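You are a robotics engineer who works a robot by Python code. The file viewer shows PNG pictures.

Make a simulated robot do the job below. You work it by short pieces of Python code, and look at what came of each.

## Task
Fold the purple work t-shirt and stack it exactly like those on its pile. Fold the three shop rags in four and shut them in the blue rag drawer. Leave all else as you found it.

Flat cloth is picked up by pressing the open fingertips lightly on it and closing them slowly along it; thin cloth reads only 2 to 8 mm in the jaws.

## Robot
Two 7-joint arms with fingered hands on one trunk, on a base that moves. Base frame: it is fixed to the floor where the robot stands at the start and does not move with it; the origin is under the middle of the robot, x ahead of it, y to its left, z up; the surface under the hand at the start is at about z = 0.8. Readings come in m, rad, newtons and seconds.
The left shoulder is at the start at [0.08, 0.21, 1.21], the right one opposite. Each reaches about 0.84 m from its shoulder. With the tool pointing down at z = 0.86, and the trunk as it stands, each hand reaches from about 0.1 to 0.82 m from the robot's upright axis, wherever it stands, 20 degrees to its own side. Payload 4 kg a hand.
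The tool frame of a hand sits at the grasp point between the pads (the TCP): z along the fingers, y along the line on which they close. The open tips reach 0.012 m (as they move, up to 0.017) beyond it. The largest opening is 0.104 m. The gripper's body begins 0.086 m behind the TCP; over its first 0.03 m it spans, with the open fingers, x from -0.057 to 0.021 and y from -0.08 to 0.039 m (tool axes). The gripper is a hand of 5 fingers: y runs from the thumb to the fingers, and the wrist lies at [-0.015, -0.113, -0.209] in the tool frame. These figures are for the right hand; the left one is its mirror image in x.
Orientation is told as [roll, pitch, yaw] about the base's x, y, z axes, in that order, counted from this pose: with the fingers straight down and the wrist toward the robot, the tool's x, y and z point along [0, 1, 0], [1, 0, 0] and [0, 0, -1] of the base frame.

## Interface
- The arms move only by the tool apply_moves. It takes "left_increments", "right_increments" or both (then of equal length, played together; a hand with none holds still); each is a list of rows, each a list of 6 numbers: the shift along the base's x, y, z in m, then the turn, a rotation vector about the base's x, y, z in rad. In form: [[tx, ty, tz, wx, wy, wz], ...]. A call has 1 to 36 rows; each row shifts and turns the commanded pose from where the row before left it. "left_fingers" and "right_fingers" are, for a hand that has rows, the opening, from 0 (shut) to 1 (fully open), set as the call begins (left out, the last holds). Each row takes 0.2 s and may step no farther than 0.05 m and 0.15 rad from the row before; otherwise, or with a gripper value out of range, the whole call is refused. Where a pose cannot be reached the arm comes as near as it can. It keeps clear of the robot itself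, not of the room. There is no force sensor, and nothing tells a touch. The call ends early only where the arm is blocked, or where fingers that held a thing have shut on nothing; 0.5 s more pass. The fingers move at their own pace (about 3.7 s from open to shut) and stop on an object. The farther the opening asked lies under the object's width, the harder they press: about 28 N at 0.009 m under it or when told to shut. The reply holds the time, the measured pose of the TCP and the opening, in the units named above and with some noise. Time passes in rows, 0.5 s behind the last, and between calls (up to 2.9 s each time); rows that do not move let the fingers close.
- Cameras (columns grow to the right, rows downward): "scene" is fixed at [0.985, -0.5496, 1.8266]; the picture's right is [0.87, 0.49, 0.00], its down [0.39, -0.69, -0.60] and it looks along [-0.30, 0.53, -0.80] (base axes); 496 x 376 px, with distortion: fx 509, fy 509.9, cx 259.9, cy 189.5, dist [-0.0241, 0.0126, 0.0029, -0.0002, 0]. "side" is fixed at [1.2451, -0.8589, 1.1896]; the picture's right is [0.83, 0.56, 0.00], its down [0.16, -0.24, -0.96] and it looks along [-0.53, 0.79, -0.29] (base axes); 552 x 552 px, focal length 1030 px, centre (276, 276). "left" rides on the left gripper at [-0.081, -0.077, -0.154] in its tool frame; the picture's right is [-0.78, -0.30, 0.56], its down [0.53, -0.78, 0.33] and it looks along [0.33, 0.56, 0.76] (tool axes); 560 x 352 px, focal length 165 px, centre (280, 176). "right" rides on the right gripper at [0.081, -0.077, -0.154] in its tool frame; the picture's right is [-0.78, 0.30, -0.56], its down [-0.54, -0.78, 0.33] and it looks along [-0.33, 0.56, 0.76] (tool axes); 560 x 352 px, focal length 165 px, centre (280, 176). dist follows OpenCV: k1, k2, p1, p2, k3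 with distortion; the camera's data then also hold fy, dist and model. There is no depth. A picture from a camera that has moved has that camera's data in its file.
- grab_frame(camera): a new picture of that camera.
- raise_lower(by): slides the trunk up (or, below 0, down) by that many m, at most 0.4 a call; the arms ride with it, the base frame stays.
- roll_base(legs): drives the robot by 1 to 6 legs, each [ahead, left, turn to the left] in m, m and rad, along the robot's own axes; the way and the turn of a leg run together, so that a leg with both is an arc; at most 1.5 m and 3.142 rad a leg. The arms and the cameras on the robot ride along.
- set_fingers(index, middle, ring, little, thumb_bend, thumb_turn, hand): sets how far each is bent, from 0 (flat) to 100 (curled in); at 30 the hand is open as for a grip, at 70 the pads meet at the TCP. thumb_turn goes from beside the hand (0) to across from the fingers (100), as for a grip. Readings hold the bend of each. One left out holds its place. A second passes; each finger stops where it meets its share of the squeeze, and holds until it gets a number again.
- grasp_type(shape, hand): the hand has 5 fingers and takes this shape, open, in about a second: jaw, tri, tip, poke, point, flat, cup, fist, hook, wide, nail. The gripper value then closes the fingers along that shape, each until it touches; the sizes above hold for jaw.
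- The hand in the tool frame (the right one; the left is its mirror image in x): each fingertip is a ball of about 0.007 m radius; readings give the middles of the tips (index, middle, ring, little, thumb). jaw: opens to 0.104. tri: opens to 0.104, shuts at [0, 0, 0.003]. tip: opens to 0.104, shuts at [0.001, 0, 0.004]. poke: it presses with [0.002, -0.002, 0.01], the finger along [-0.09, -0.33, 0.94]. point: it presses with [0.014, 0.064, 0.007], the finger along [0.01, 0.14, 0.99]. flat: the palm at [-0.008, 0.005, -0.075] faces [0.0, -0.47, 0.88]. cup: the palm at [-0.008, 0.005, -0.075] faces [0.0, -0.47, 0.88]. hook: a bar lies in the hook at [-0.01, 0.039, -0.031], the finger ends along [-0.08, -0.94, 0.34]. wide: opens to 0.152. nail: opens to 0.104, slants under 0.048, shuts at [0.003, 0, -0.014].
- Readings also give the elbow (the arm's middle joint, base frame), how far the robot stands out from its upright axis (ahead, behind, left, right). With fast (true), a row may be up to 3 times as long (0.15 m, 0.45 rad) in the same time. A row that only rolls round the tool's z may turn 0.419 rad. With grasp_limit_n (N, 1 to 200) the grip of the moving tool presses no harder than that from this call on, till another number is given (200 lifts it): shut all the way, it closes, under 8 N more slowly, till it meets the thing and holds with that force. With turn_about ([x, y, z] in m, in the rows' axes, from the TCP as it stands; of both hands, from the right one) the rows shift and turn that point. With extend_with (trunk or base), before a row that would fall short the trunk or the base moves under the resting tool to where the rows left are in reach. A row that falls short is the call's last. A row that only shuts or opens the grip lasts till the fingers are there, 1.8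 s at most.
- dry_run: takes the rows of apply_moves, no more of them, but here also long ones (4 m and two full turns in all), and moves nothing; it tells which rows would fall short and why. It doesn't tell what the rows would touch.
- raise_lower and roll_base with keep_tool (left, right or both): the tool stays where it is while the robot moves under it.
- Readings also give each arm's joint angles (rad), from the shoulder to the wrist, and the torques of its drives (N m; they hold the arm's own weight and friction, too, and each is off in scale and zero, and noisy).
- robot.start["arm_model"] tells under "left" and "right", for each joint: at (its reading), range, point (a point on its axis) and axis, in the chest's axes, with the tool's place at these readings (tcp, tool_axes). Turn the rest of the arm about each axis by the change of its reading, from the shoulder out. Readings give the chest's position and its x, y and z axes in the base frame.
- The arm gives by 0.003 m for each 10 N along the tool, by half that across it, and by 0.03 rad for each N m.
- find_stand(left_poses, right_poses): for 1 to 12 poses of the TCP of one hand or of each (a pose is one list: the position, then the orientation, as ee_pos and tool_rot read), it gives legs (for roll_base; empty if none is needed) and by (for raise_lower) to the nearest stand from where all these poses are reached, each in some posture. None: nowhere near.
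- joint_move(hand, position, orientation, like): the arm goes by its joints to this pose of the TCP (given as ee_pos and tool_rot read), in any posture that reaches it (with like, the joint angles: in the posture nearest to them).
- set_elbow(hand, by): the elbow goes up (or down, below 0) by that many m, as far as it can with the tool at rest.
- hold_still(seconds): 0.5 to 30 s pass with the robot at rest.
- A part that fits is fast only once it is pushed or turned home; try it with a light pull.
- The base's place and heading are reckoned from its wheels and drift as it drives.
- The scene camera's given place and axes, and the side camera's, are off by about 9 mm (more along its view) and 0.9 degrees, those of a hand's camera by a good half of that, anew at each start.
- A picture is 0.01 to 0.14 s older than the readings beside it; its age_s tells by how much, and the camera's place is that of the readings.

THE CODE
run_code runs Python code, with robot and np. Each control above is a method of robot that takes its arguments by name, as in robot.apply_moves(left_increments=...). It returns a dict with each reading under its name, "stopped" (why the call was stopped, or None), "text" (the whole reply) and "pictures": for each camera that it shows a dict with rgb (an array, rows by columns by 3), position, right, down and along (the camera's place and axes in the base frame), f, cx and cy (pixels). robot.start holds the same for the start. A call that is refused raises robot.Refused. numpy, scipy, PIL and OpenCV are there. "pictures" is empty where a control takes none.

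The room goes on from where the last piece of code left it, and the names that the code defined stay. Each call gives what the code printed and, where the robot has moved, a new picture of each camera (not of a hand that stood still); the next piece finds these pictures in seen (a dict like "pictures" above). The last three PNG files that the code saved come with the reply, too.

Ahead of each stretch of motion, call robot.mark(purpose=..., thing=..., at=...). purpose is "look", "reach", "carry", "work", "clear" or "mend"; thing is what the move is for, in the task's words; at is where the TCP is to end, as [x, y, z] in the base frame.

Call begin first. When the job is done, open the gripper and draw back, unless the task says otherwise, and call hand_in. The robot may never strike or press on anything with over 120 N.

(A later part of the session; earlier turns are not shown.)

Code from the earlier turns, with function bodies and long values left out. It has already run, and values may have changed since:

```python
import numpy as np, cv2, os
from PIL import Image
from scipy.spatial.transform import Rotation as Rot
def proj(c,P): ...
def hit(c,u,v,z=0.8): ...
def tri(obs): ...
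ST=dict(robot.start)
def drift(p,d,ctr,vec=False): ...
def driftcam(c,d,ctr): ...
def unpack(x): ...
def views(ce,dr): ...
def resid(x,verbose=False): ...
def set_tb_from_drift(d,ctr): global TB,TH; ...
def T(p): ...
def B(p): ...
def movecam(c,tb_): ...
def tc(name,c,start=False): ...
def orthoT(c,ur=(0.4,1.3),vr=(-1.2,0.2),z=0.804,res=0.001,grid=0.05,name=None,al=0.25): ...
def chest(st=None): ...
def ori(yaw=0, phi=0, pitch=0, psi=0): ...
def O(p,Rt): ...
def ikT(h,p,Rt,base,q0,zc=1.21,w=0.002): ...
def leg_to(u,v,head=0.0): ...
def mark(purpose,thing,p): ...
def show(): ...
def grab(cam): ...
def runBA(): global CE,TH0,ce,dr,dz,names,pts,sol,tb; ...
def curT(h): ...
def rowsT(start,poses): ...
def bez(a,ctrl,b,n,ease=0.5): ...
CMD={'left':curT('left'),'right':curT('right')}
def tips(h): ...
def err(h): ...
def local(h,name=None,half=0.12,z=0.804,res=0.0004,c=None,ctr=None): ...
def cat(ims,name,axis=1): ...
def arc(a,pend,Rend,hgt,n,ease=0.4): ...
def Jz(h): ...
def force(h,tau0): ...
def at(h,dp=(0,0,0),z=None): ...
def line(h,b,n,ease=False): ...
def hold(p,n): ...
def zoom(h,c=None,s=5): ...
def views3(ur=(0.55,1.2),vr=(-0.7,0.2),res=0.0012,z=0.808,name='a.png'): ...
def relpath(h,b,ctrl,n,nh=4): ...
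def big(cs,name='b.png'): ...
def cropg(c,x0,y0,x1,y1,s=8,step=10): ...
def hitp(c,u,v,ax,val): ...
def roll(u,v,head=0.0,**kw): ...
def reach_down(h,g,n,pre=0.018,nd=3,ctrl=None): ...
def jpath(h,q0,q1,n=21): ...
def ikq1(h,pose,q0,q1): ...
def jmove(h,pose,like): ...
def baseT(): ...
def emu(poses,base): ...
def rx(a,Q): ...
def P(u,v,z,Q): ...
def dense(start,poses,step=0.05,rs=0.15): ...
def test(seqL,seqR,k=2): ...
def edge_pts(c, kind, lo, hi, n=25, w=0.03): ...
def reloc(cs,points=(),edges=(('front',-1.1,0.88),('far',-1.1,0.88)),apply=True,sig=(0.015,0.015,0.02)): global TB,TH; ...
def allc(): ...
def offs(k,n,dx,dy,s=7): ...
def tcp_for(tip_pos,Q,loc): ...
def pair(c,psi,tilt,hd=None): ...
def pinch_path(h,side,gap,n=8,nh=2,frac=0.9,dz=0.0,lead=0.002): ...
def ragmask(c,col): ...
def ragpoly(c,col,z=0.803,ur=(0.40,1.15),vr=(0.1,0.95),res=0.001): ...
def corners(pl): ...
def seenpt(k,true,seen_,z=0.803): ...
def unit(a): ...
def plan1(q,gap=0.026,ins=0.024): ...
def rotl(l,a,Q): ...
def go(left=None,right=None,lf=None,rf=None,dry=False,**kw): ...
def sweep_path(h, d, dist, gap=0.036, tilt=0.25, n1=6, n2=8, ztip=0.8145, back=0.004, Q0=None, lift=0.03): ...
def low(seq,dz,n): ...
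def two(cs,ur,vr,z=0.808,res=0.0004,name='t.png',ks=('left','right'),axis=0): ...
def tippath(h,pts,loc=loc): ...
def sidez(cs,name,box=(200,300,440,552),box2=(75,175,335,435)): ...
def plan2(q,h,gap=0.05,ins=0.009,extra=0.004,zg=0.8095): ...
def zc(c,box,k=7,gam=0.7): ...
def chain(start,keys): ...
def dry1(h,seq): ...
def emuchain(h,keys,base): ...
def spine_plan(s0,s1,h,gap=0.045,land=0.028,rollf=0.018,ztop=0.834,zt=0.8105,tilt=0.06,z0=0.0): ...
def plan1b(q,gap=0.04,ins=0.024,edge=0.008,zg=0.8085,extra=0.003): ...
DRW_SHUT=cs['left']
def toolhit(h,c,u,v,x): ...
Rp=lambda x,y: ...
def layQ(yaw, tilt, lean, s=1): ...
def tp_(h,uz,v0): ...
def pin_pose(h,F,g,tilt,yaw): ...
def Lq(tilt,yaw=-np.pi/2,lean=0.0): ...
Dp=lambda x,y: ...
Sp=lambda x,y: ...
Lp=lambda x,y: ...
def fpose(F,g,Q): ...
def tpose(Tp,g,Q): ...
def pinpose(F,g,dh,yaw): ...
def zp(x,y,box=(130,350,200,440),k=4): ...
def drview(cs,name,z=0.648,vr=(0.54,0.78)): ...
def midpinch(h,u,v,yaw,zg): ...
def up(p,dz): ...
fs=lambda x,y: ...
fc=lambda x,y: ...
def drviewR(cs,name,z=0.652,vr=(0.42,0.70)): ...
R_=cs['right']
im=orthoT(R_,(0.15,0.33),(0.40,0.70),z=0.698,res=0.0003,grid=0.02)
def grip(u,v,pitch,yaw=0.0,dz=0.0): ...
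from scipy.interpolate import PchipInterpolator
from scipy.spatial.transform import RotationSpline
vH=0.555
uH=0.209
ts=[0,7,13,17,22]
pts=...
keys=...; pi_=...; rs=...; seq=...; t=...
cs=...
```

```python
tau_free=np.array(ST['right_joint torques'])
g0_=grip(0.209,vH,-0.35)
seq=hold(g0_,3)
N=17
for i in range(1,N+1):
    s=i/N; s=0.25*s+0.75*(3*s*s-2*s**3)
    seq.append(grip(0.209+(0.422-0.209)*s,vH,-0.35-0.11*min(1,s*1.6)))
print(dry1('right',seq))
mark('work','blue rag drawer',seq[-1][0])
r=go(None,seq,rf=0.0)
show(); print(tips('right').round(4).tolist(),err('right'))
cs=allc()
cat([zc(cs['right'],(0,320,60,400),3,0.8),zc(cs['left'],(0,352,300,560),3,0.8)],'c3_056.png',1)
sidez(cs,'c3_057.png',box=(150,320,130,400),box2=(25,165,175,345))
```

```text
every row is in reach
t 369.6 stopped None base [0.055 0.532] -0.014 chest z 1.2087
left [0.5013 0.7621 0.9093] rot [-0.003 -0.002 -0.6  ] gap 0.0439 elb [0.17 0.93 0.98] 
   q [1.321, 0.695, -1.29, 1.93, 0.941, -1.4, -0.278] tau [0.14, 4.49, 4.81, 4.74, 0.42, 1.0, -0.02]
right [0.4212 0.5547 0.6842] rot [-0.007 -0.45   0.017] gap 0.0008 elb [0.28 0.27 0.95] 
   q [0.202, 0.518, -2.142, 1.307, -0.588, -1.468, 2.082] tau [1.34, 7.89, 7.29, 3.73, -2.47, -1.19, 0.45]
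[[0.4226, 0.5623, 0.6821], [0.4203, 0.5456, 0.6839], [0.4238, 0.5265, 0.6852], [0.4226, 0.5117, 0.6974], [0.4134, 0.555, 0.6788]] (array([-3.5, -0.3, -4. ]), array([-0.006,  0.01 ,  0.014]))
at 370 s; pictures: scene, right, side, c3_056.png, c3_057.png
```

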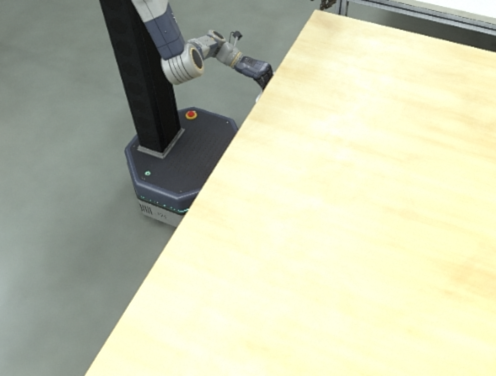

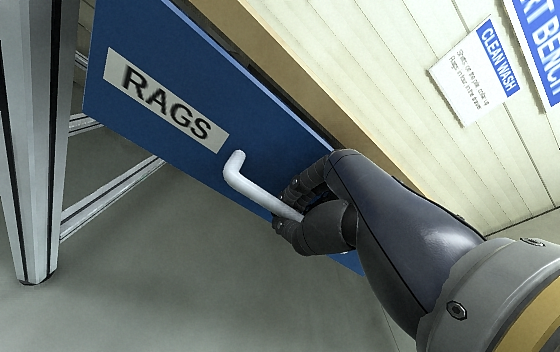

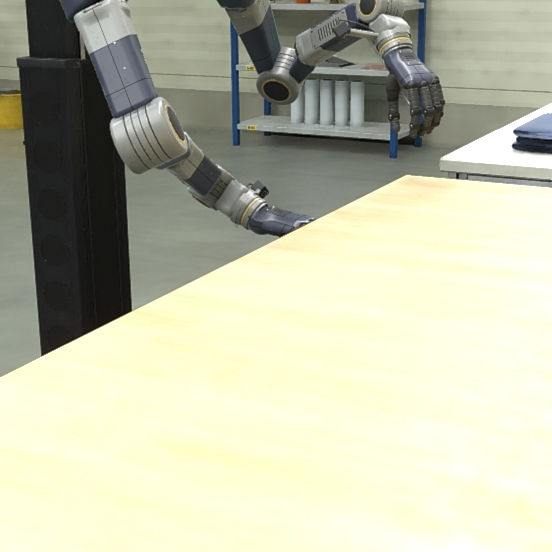

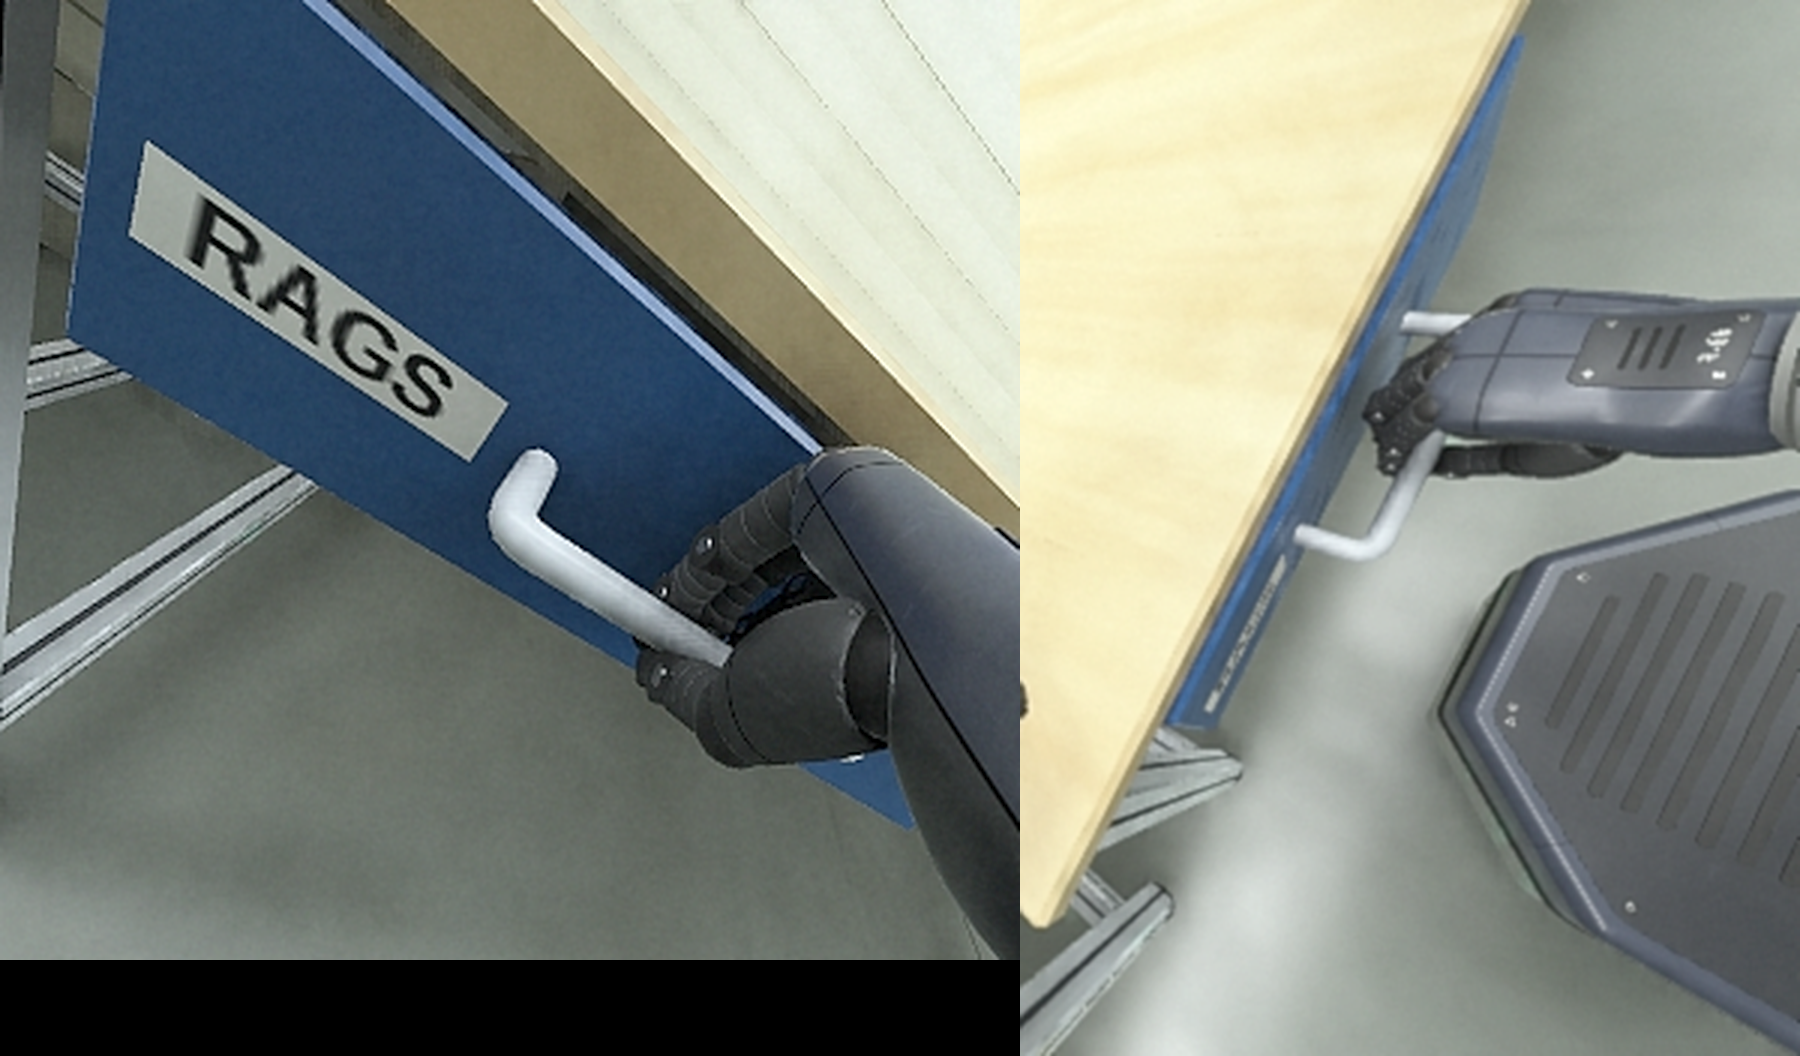

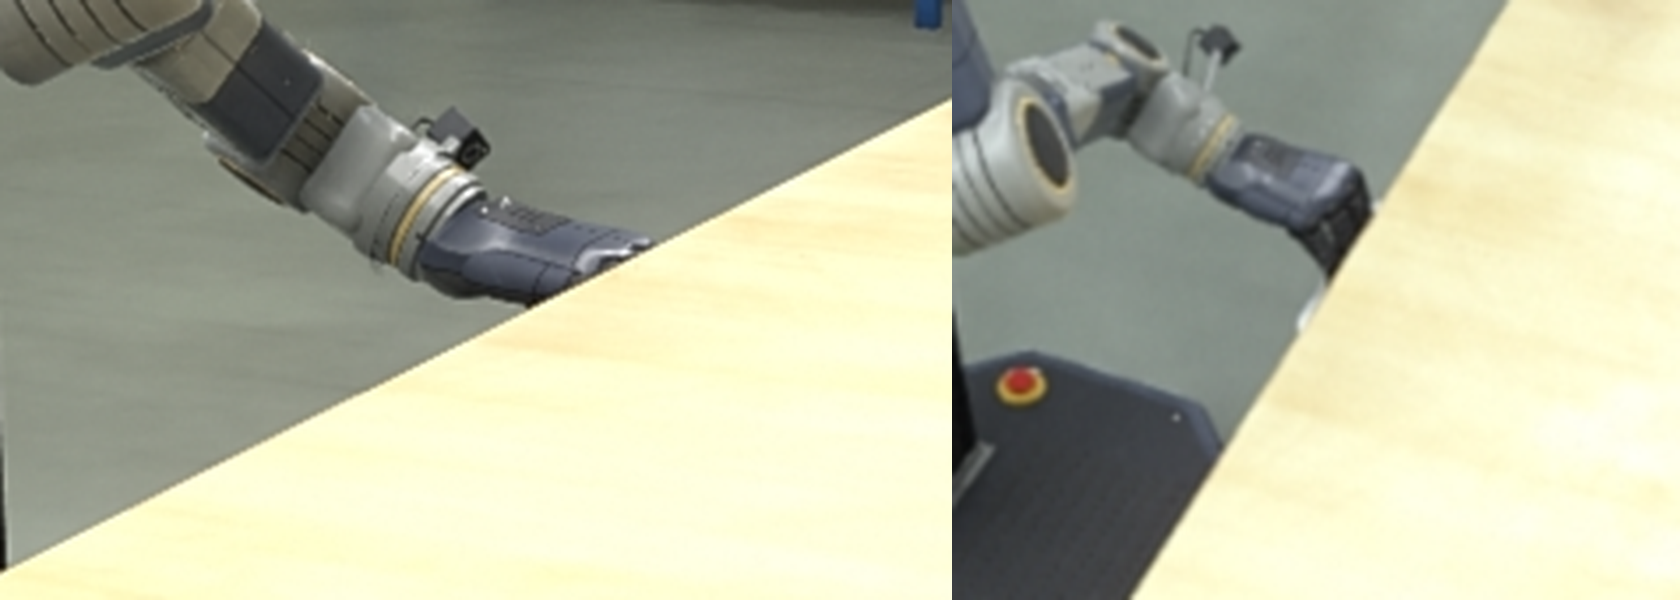

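```python
R_,L_=cs['right'],cs['left']
print('post base',tri([(R_,60+540/3,462/3),(L_,300+(1299-1020)/3,533/3)]))
print('bottom-left corner',tri([(R_,60+68/3,337/3),(L_,300+(1218-1020)/3,728/3)]))
print(type(DRW_SHUT), DRW_SHUT.keys() if isinstance(DRW_SHUT,dict) else '')
D_=DRW_SHUT if 'rgb' in DRW_SHUT else DRW_SHUT['left']
print(D_['position'], R_['position'])
def frontview(c,u,vr=(0.40,0.84),zr=(0.60,0.82),res=0.0004):
    vs=np.arange(vr[1],vr[0],-res); zs=np.arange(zr[1],zr[0],-res); Z,V=np.meshgrid(zs,vs,indexing='ij')
    uv=proj(c,np.stack([np.full_like(Z,u),V,Z],-1)).astype(np.float32)
    im=cv2.remap(np.ascontiguousarray(c['rgb']).astype(np.uint8),uv[...,0]-0.5,uv[...,1]-0.5,cv2.INTER_CUBIC)
    im=(255*(im/255.)**0.7).astype(np.uint8)
    for v in np.arange(0.40,0.84,0.04): q=int((vr[1]-v)/res); cv2.line(im,(q,0),(q,im.shape[0]),(255,255,0),1); cv2.putText(im,'%.2f'%v,(q+2,12),0,0.4,(255,60,0),1)
    for z in np.arange(0.60,0.82,0.02): q=int((zr[1]-z)/res); cv2.line(im,(0,q),(im.shape[1],q),(255,255,0),1); cv2.putText(im,'%.2f'%z,(2,q-2),0,0.4,(255,60,0),1)
    return im
cat([frontview(D_,0.465),frontview(R_,0.452)],'c3_058.png',0)
tau1=np.array(ST['right_joint torques'])
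```

```text
post base (array([0.45155043, 0.62538282, 0.69866082]), [array([0.4, 0.1]), array([-0.1,  0.2])])
bottom-left corner (array([0.4513574 , 0.76406262, 0.63779202]), [array([0.6, 0.1]), array([0.1, 0.2])])
<class 'dict'> dict_keys(['position', 'right', 'down', 'along', 'f', 'cx', 'cy', 'age_s', 'rgb'])
[0.27757775 0.4662951  0.84281882] [0.29425561 0.63597662 0.78784778]
at 370 s; pictures: c3_058.png
```

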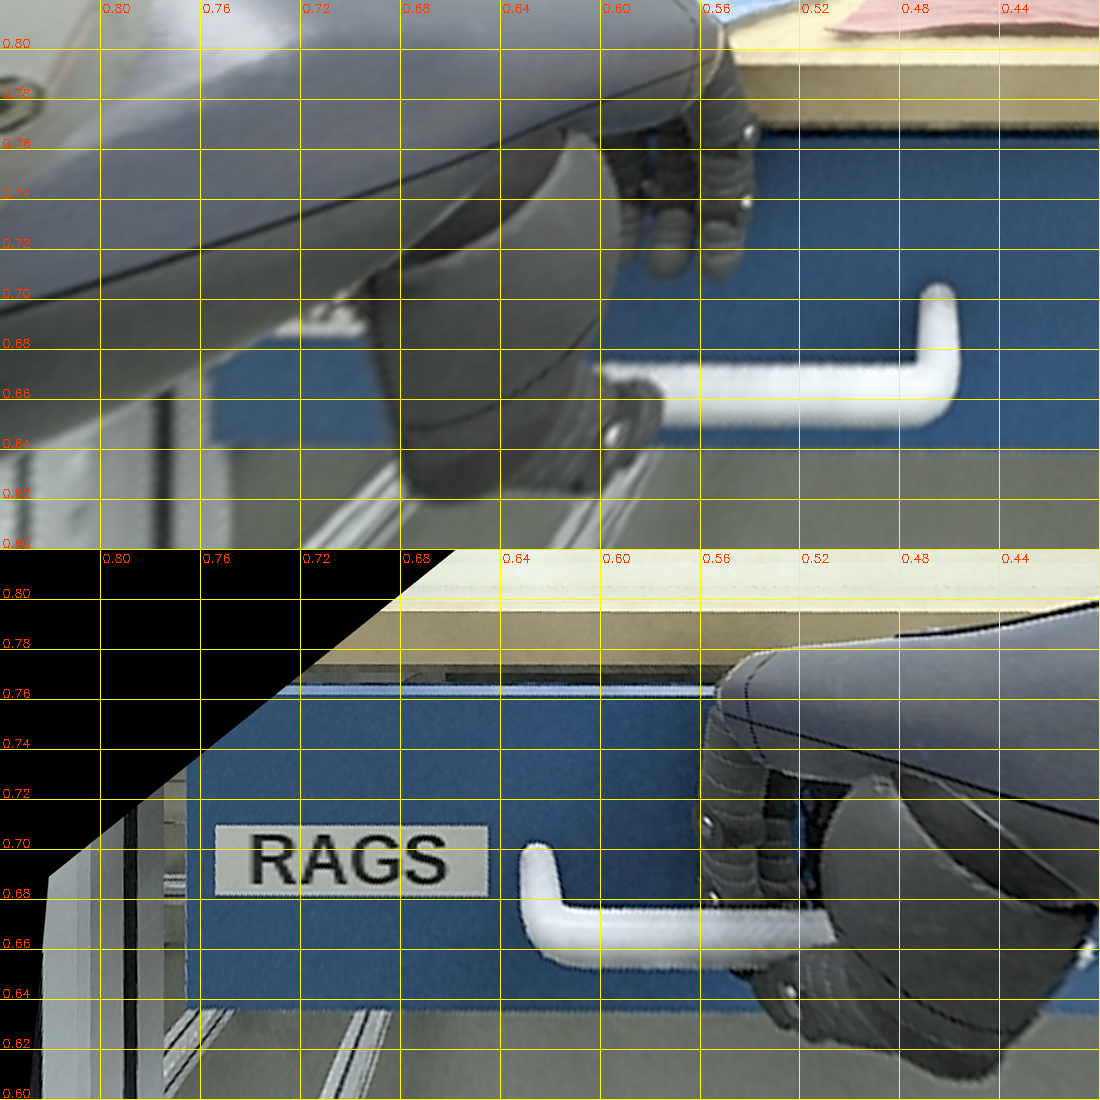

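```python
p_before=curT('right')[0].copy()
seq=[grip(u,vH,-0.46,dz=-0.001) for u in(0.428,0.434,0.439,0.443,0.446)]
mark('work','blue rag drawer',seq[-1][0])
r=go(None,seq)
print((curT('right')[0]-p_before).round(4),err('right'),force('right',tau1))
cs=allc(); R_,L_=cs['right'],cs['left']
cat([zc(cs['right'],(0,320,60,400),3,0.8),zc(cs['left'],(0,352,300,560),3,0.8)],'c3_059.png',1)
```

```text
[ 0.0179  0.0019 -0.0021] (array([-9.6,  1.6, -5.1]), array([-0.   ,  0.013,  0.015])) (array([-8.4,  0.3, -0.6]), -8.8)
at 371 s; pictures: scene, right, side, c3_059.png
```

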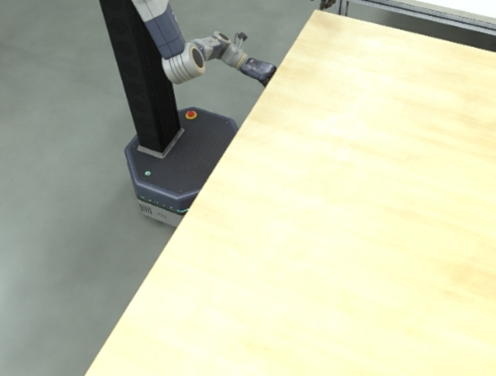

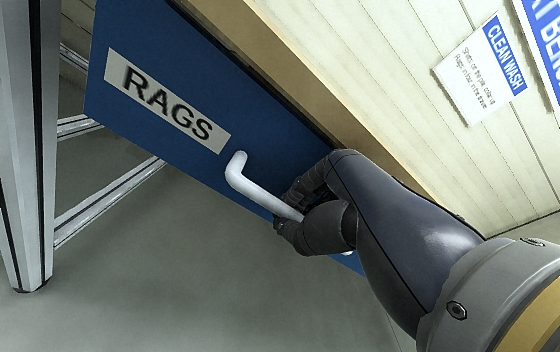

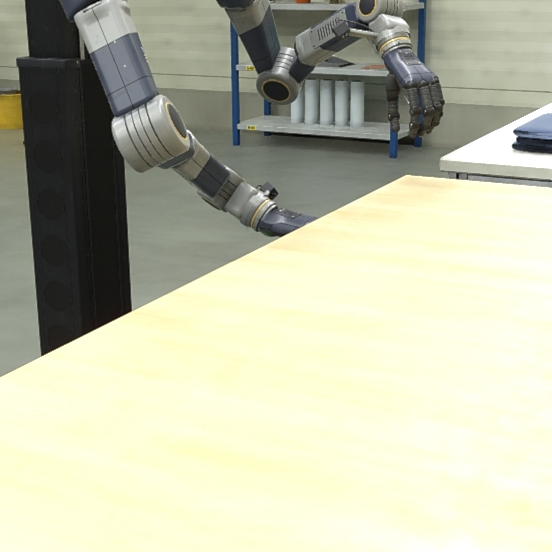

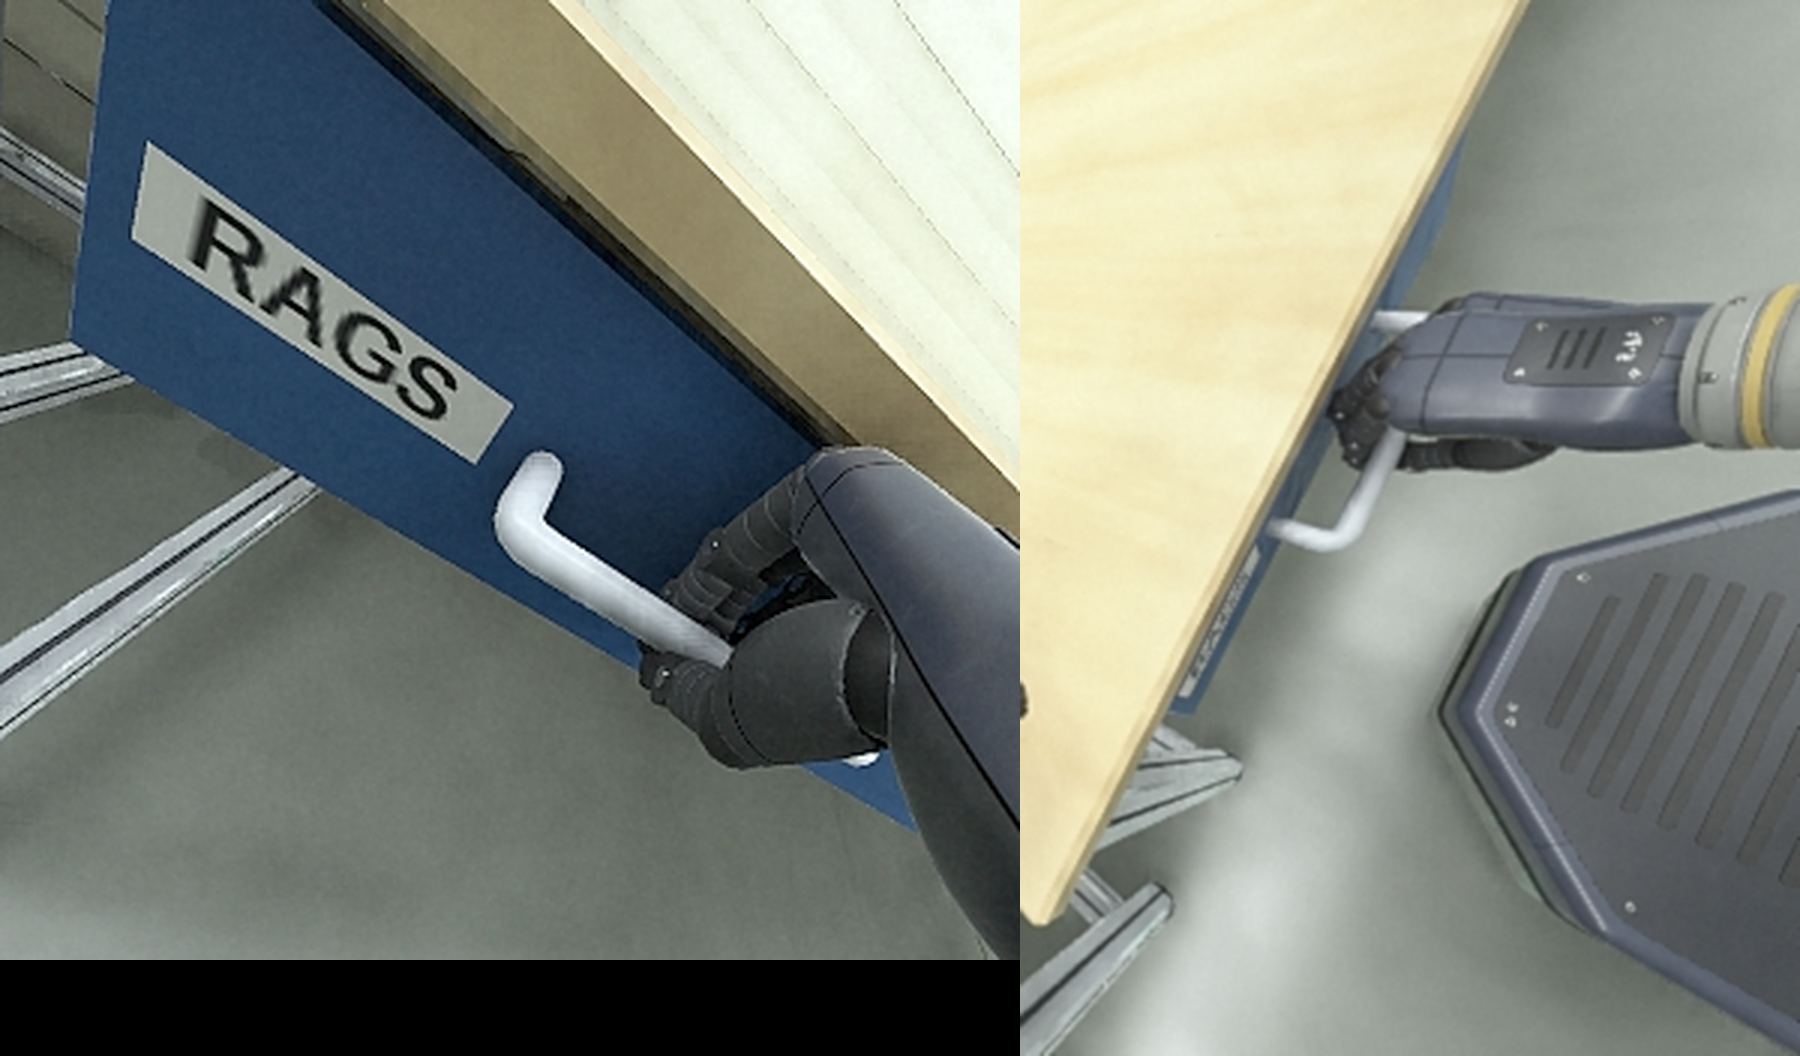

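```python
print('post base',tri([(R_,60+545/3,464/3),(L_,300+(1272-1020)/3,526/3)]))
print('bottom-left corner',tri([(R_,60+71/3,339/3),(L_,300+(1194-1020)/3,715/3)]))
# bench front edge (top) seen by the left camera, and by the shut picture
for x,y in((1040,900),(1300,383),(1480,50)): print('edge',hit(L_,300+(x-1020)/3,y/3,0.8002).round(4))
e=[hit(L_,*uv,0.8002) for t,d,uv in edge_pts(L_,'front',0.3,0.86,n=40)]; print('edge L',np.round(np.median([p[0] for p in e]),4),len(e))
e=[hit(D_,*uv,0.8002) for t,d,uv in edge_pts(D_,'front',0.2,0.54,n=40)]; print('edge D',np.round(np.median([p[0] for p in e]),4) if e else None,len(e))
cat([zc(D_,(0,352,200,560),3,0.7)],'c3_060.png',1)
cat([frontview(D_,0.465),frontview(R_,0.468)],'c3_061.png',0)
```

```text
post base (array([0.46671149, 0.62597307, 0.69868875]), [array([0.1, 0. ]), array([-0.,  0.])])
bottom-left corner (array([0.46832732, 0.76494213, 0.63725021]), [array([0.4, 0.1]), array([0. , 0.1])])
edge [0.4642 0.8707 0.8002]
edge [0.465  0.5806 0.8002]
edge [0.46   0.3783 0.8002]
edge L 0.4527 33
edge D 0.4507 1
at 371 s; pictures: c3_060.png, c3_061.png
```

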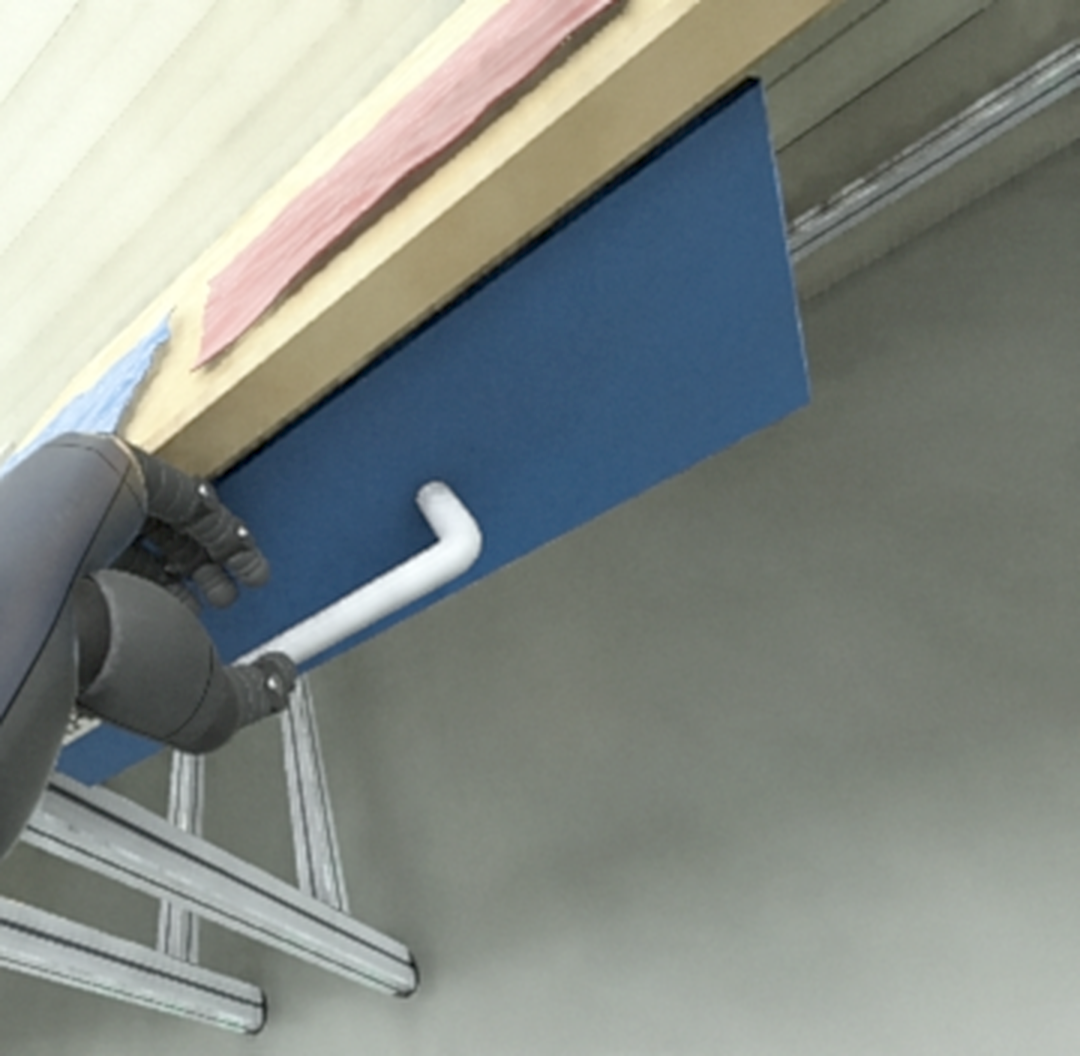

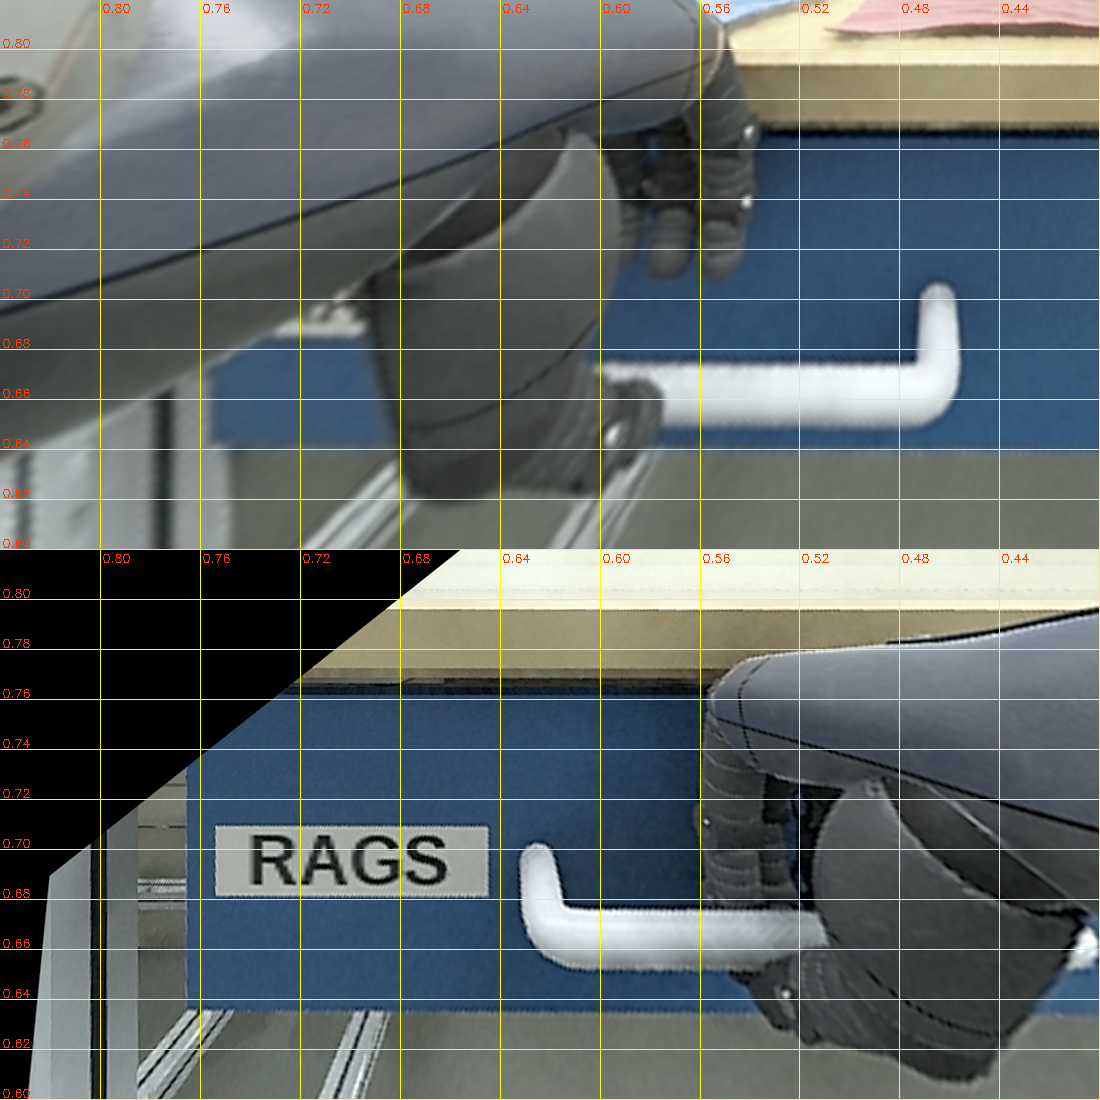

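```python
imgA=L_['rgb'].astype(float)
seq=[grip(u,vH,-0.46,dz=-0.002) for u in(0.449,0.452)]
mark('work','blue rag drawer',seq[-1][0])
p_before=curT('right')[0].copy()
r=go(None,seq)
print((curT('right')[0]-p_before).round(4),err('right'),force('right',tau1))
cs=allc(); L2=cs['left']
box=(150,245,350,440)
cat([zc(L_,box,8,0.8),zc(L2,box,8,0.8)],'c3_062.png',1)
def g_(c): return c['rgb'][165:190,375:425].astype(np.float32).mean(2)
print(cv2.phaseCorrelate(g_(L_),g_(L2)))
```

```text
[ 0.0015  0.0008 -0.0006] (array([-14.1,   2.5,  -4.7]), array([0.003, 0.013, 0.017])) (array([-16.1,  -2. ,   1.3]), -15.0)
((-0.2275243108036875, 0.6207935656965073), 1.0076011611938476)
at 372 s; pictures: scene, side, c3_062.png
```

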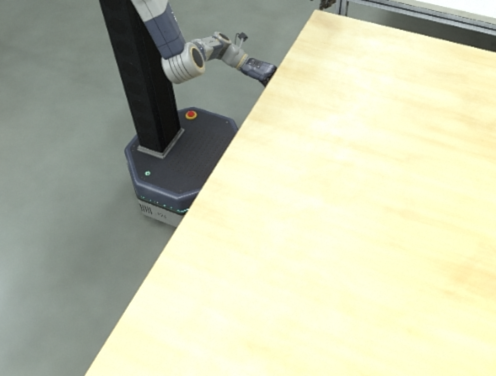

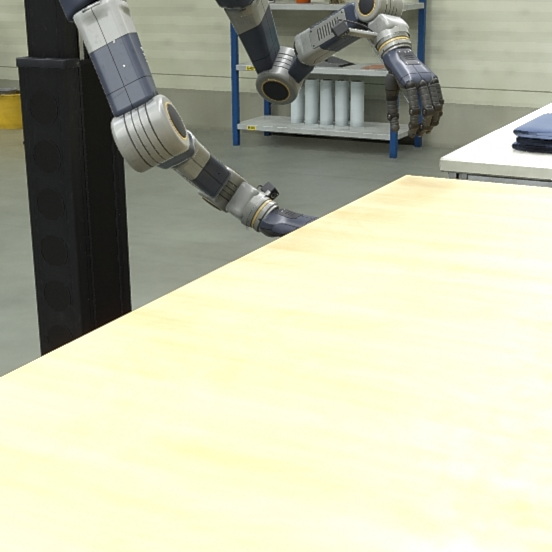

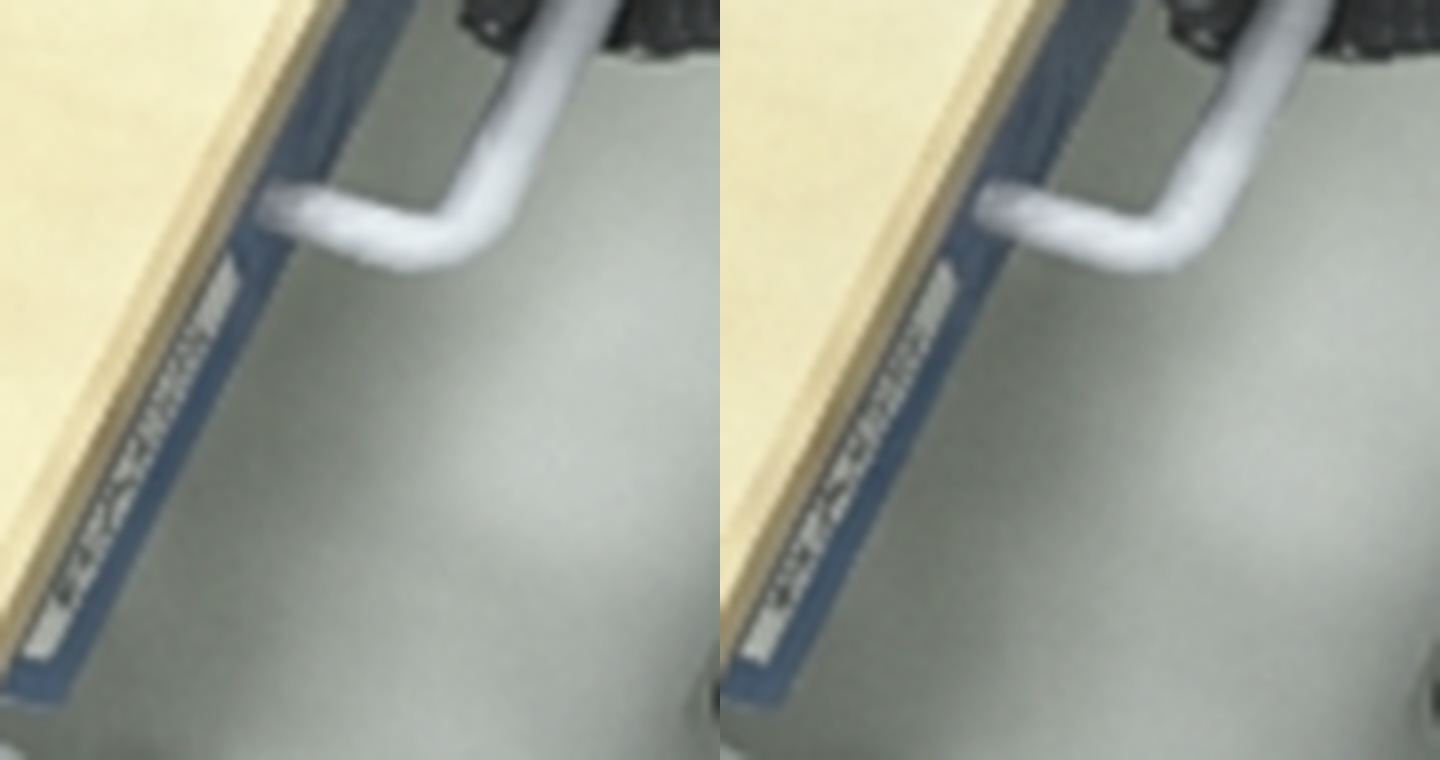

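```python
gA=grip(0.440,vH,-0.46,dz=-0.002); gB=grip(0.434,vH,-0.47,dz=-0.001); gC=grip(0.432,vH,-0.48,dz=0.0)
d=-gC[1][:,2]
seq=[gA,gB,gC,gC,gC]+[(gC[0]+d*s,gC[1]) for s in(0.008,0.019,0.030)]
ENDR=P(0.335,0.46,0.80,ori(0.15,0,-0.35))
seq+=bez(seq[-1],[seq[-1][0]+[-0.05,0,0.025]],ENDR,8,ease=0.3)
print([p[0].round(3).tolist() for p in seq]); print(dry1('right',seq))
mark('clear','blue rag drawer',ENDR[0])
r=go(None,seq,rf=0.028/0.104)
show()
cs=allc(); L3=cs['left']
cat([zc(L2,box,8,0.8),zc(L3,box,8,0.8)],'c3_063.png',1)
print(cv2.phaseCorrelate(g_(L_),g_(L3)))
big(cs,'c3_064.png')
```

```text
[[0.443, 0.555, 0.686], [0.437, 0.555, 0.687], [0.435, 0.555, 0.688], [0.435, 0.555, 0.688], [0.435, 0.555, 0.688], [0.431, 0.555, 0.695], [0.426, 0.555, 0.705], [0.421, 0.555, 0.715], [0.407, 0.553, 0.723], [0.392, 0.546, 0.733], [0.378, 0.535, 0.745], [0.366, 0.521, 0.758], [0.355, 0.504, 0.77], [0.347, 0.488, 0.782], [0.34, 0.473, 0.792], [0.335, 0.46, 0.8]]
right hand would fall short: row 15, 16 (row 15: joint 3 at its end (1 is at the shoulder); short by 0.015 m and 0.017 rad; another posture of the arm reaches the last pose; with extend_with the robot looks for a place from which the rows are in reach)
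t 375.3 stopped None base [0.055 0.532] -0.014 chest z 1.2085
left [0.5019 0.762  0.9092] rot [-0.003 -0.002 -0.6  ] gap 0.0439 elb [0.17 0.93 0.98] 
   q [1.319, 0.695, -1.29, 1.932, 0.939, -1.4, -0.276] tau [0.46, 3.81, 4.25, 4.7, 0.36, 0.99, -0.08]
right [0.3467 0.4846 0.7841] rot [-0.044 -0.372  0.132] gap 0.0265 elb [0.36 0.25 1.03] 
   q [0.248, 0.892, -2.566, 1.953, -0.318, -1.855, 2.208] tau [0.28, 3.94, 2.21, 3.84, -0.67, -0.67, 0.05]
((0.6262873963613522, 0.6309456649346945), 0.967242945098877)
at 375 s; pictures: scene, right, side, c3_063.png, c3_064.png
```

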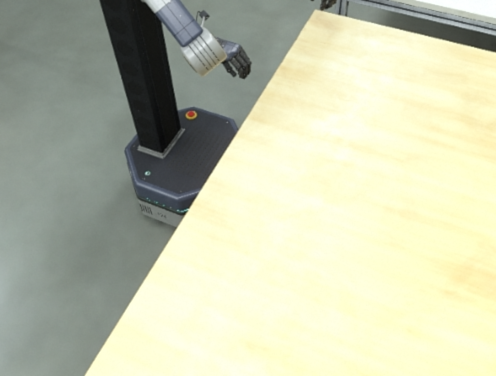

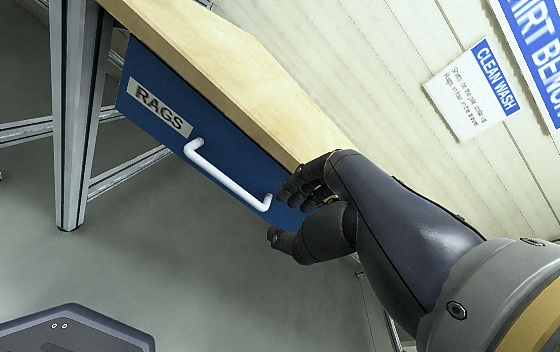

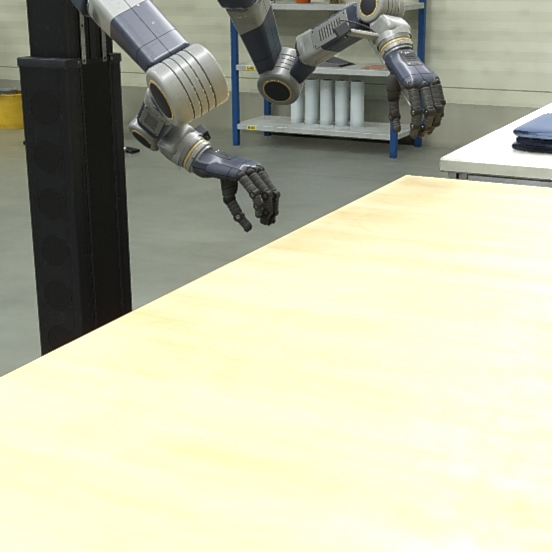

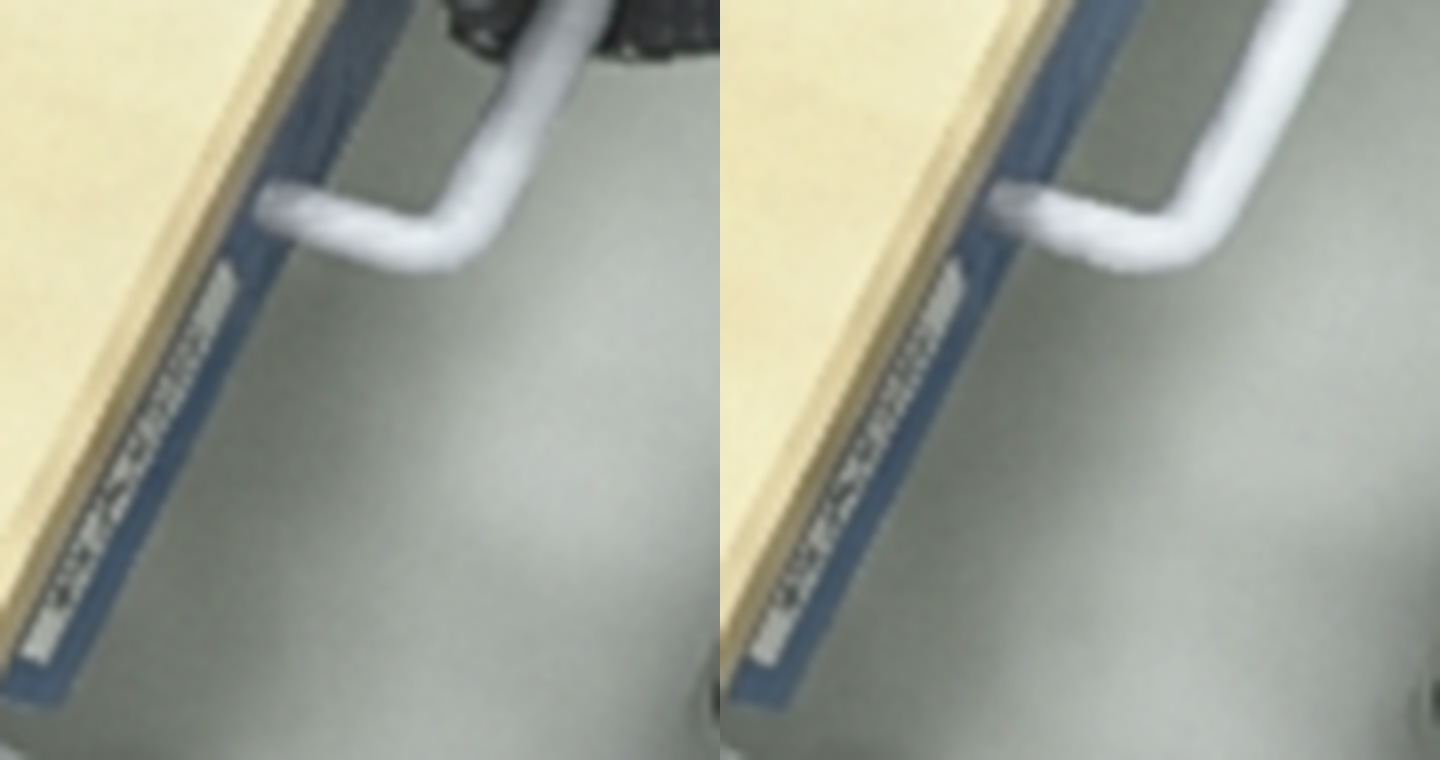

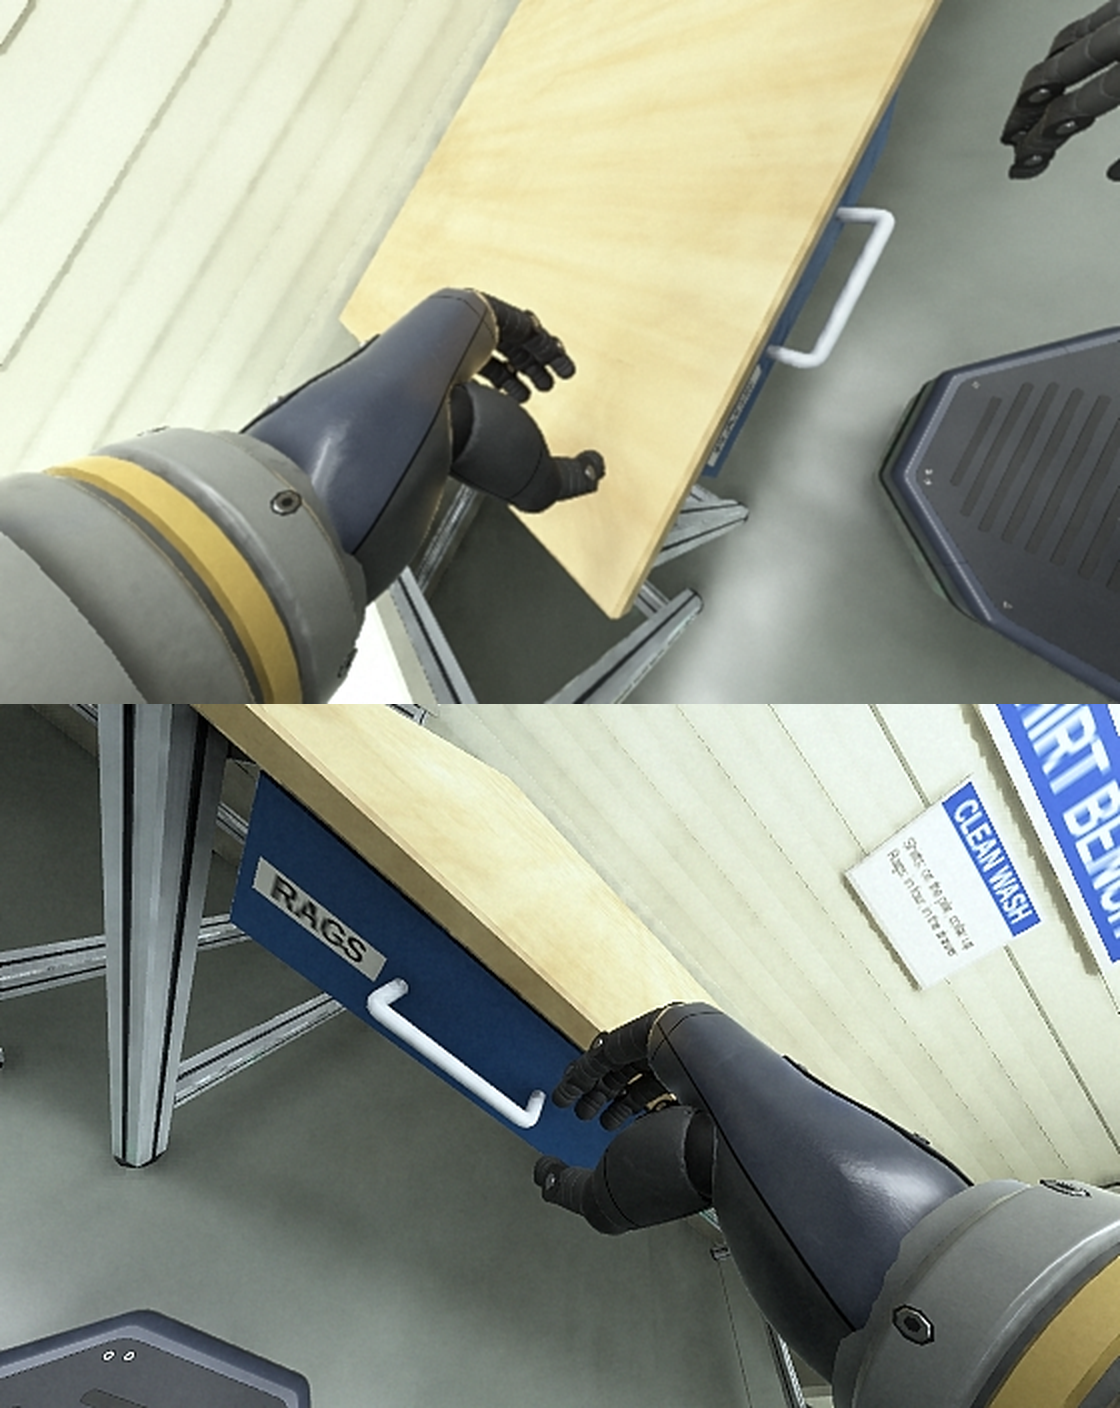

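Request:
hand_in()

```text
Handed in.
```

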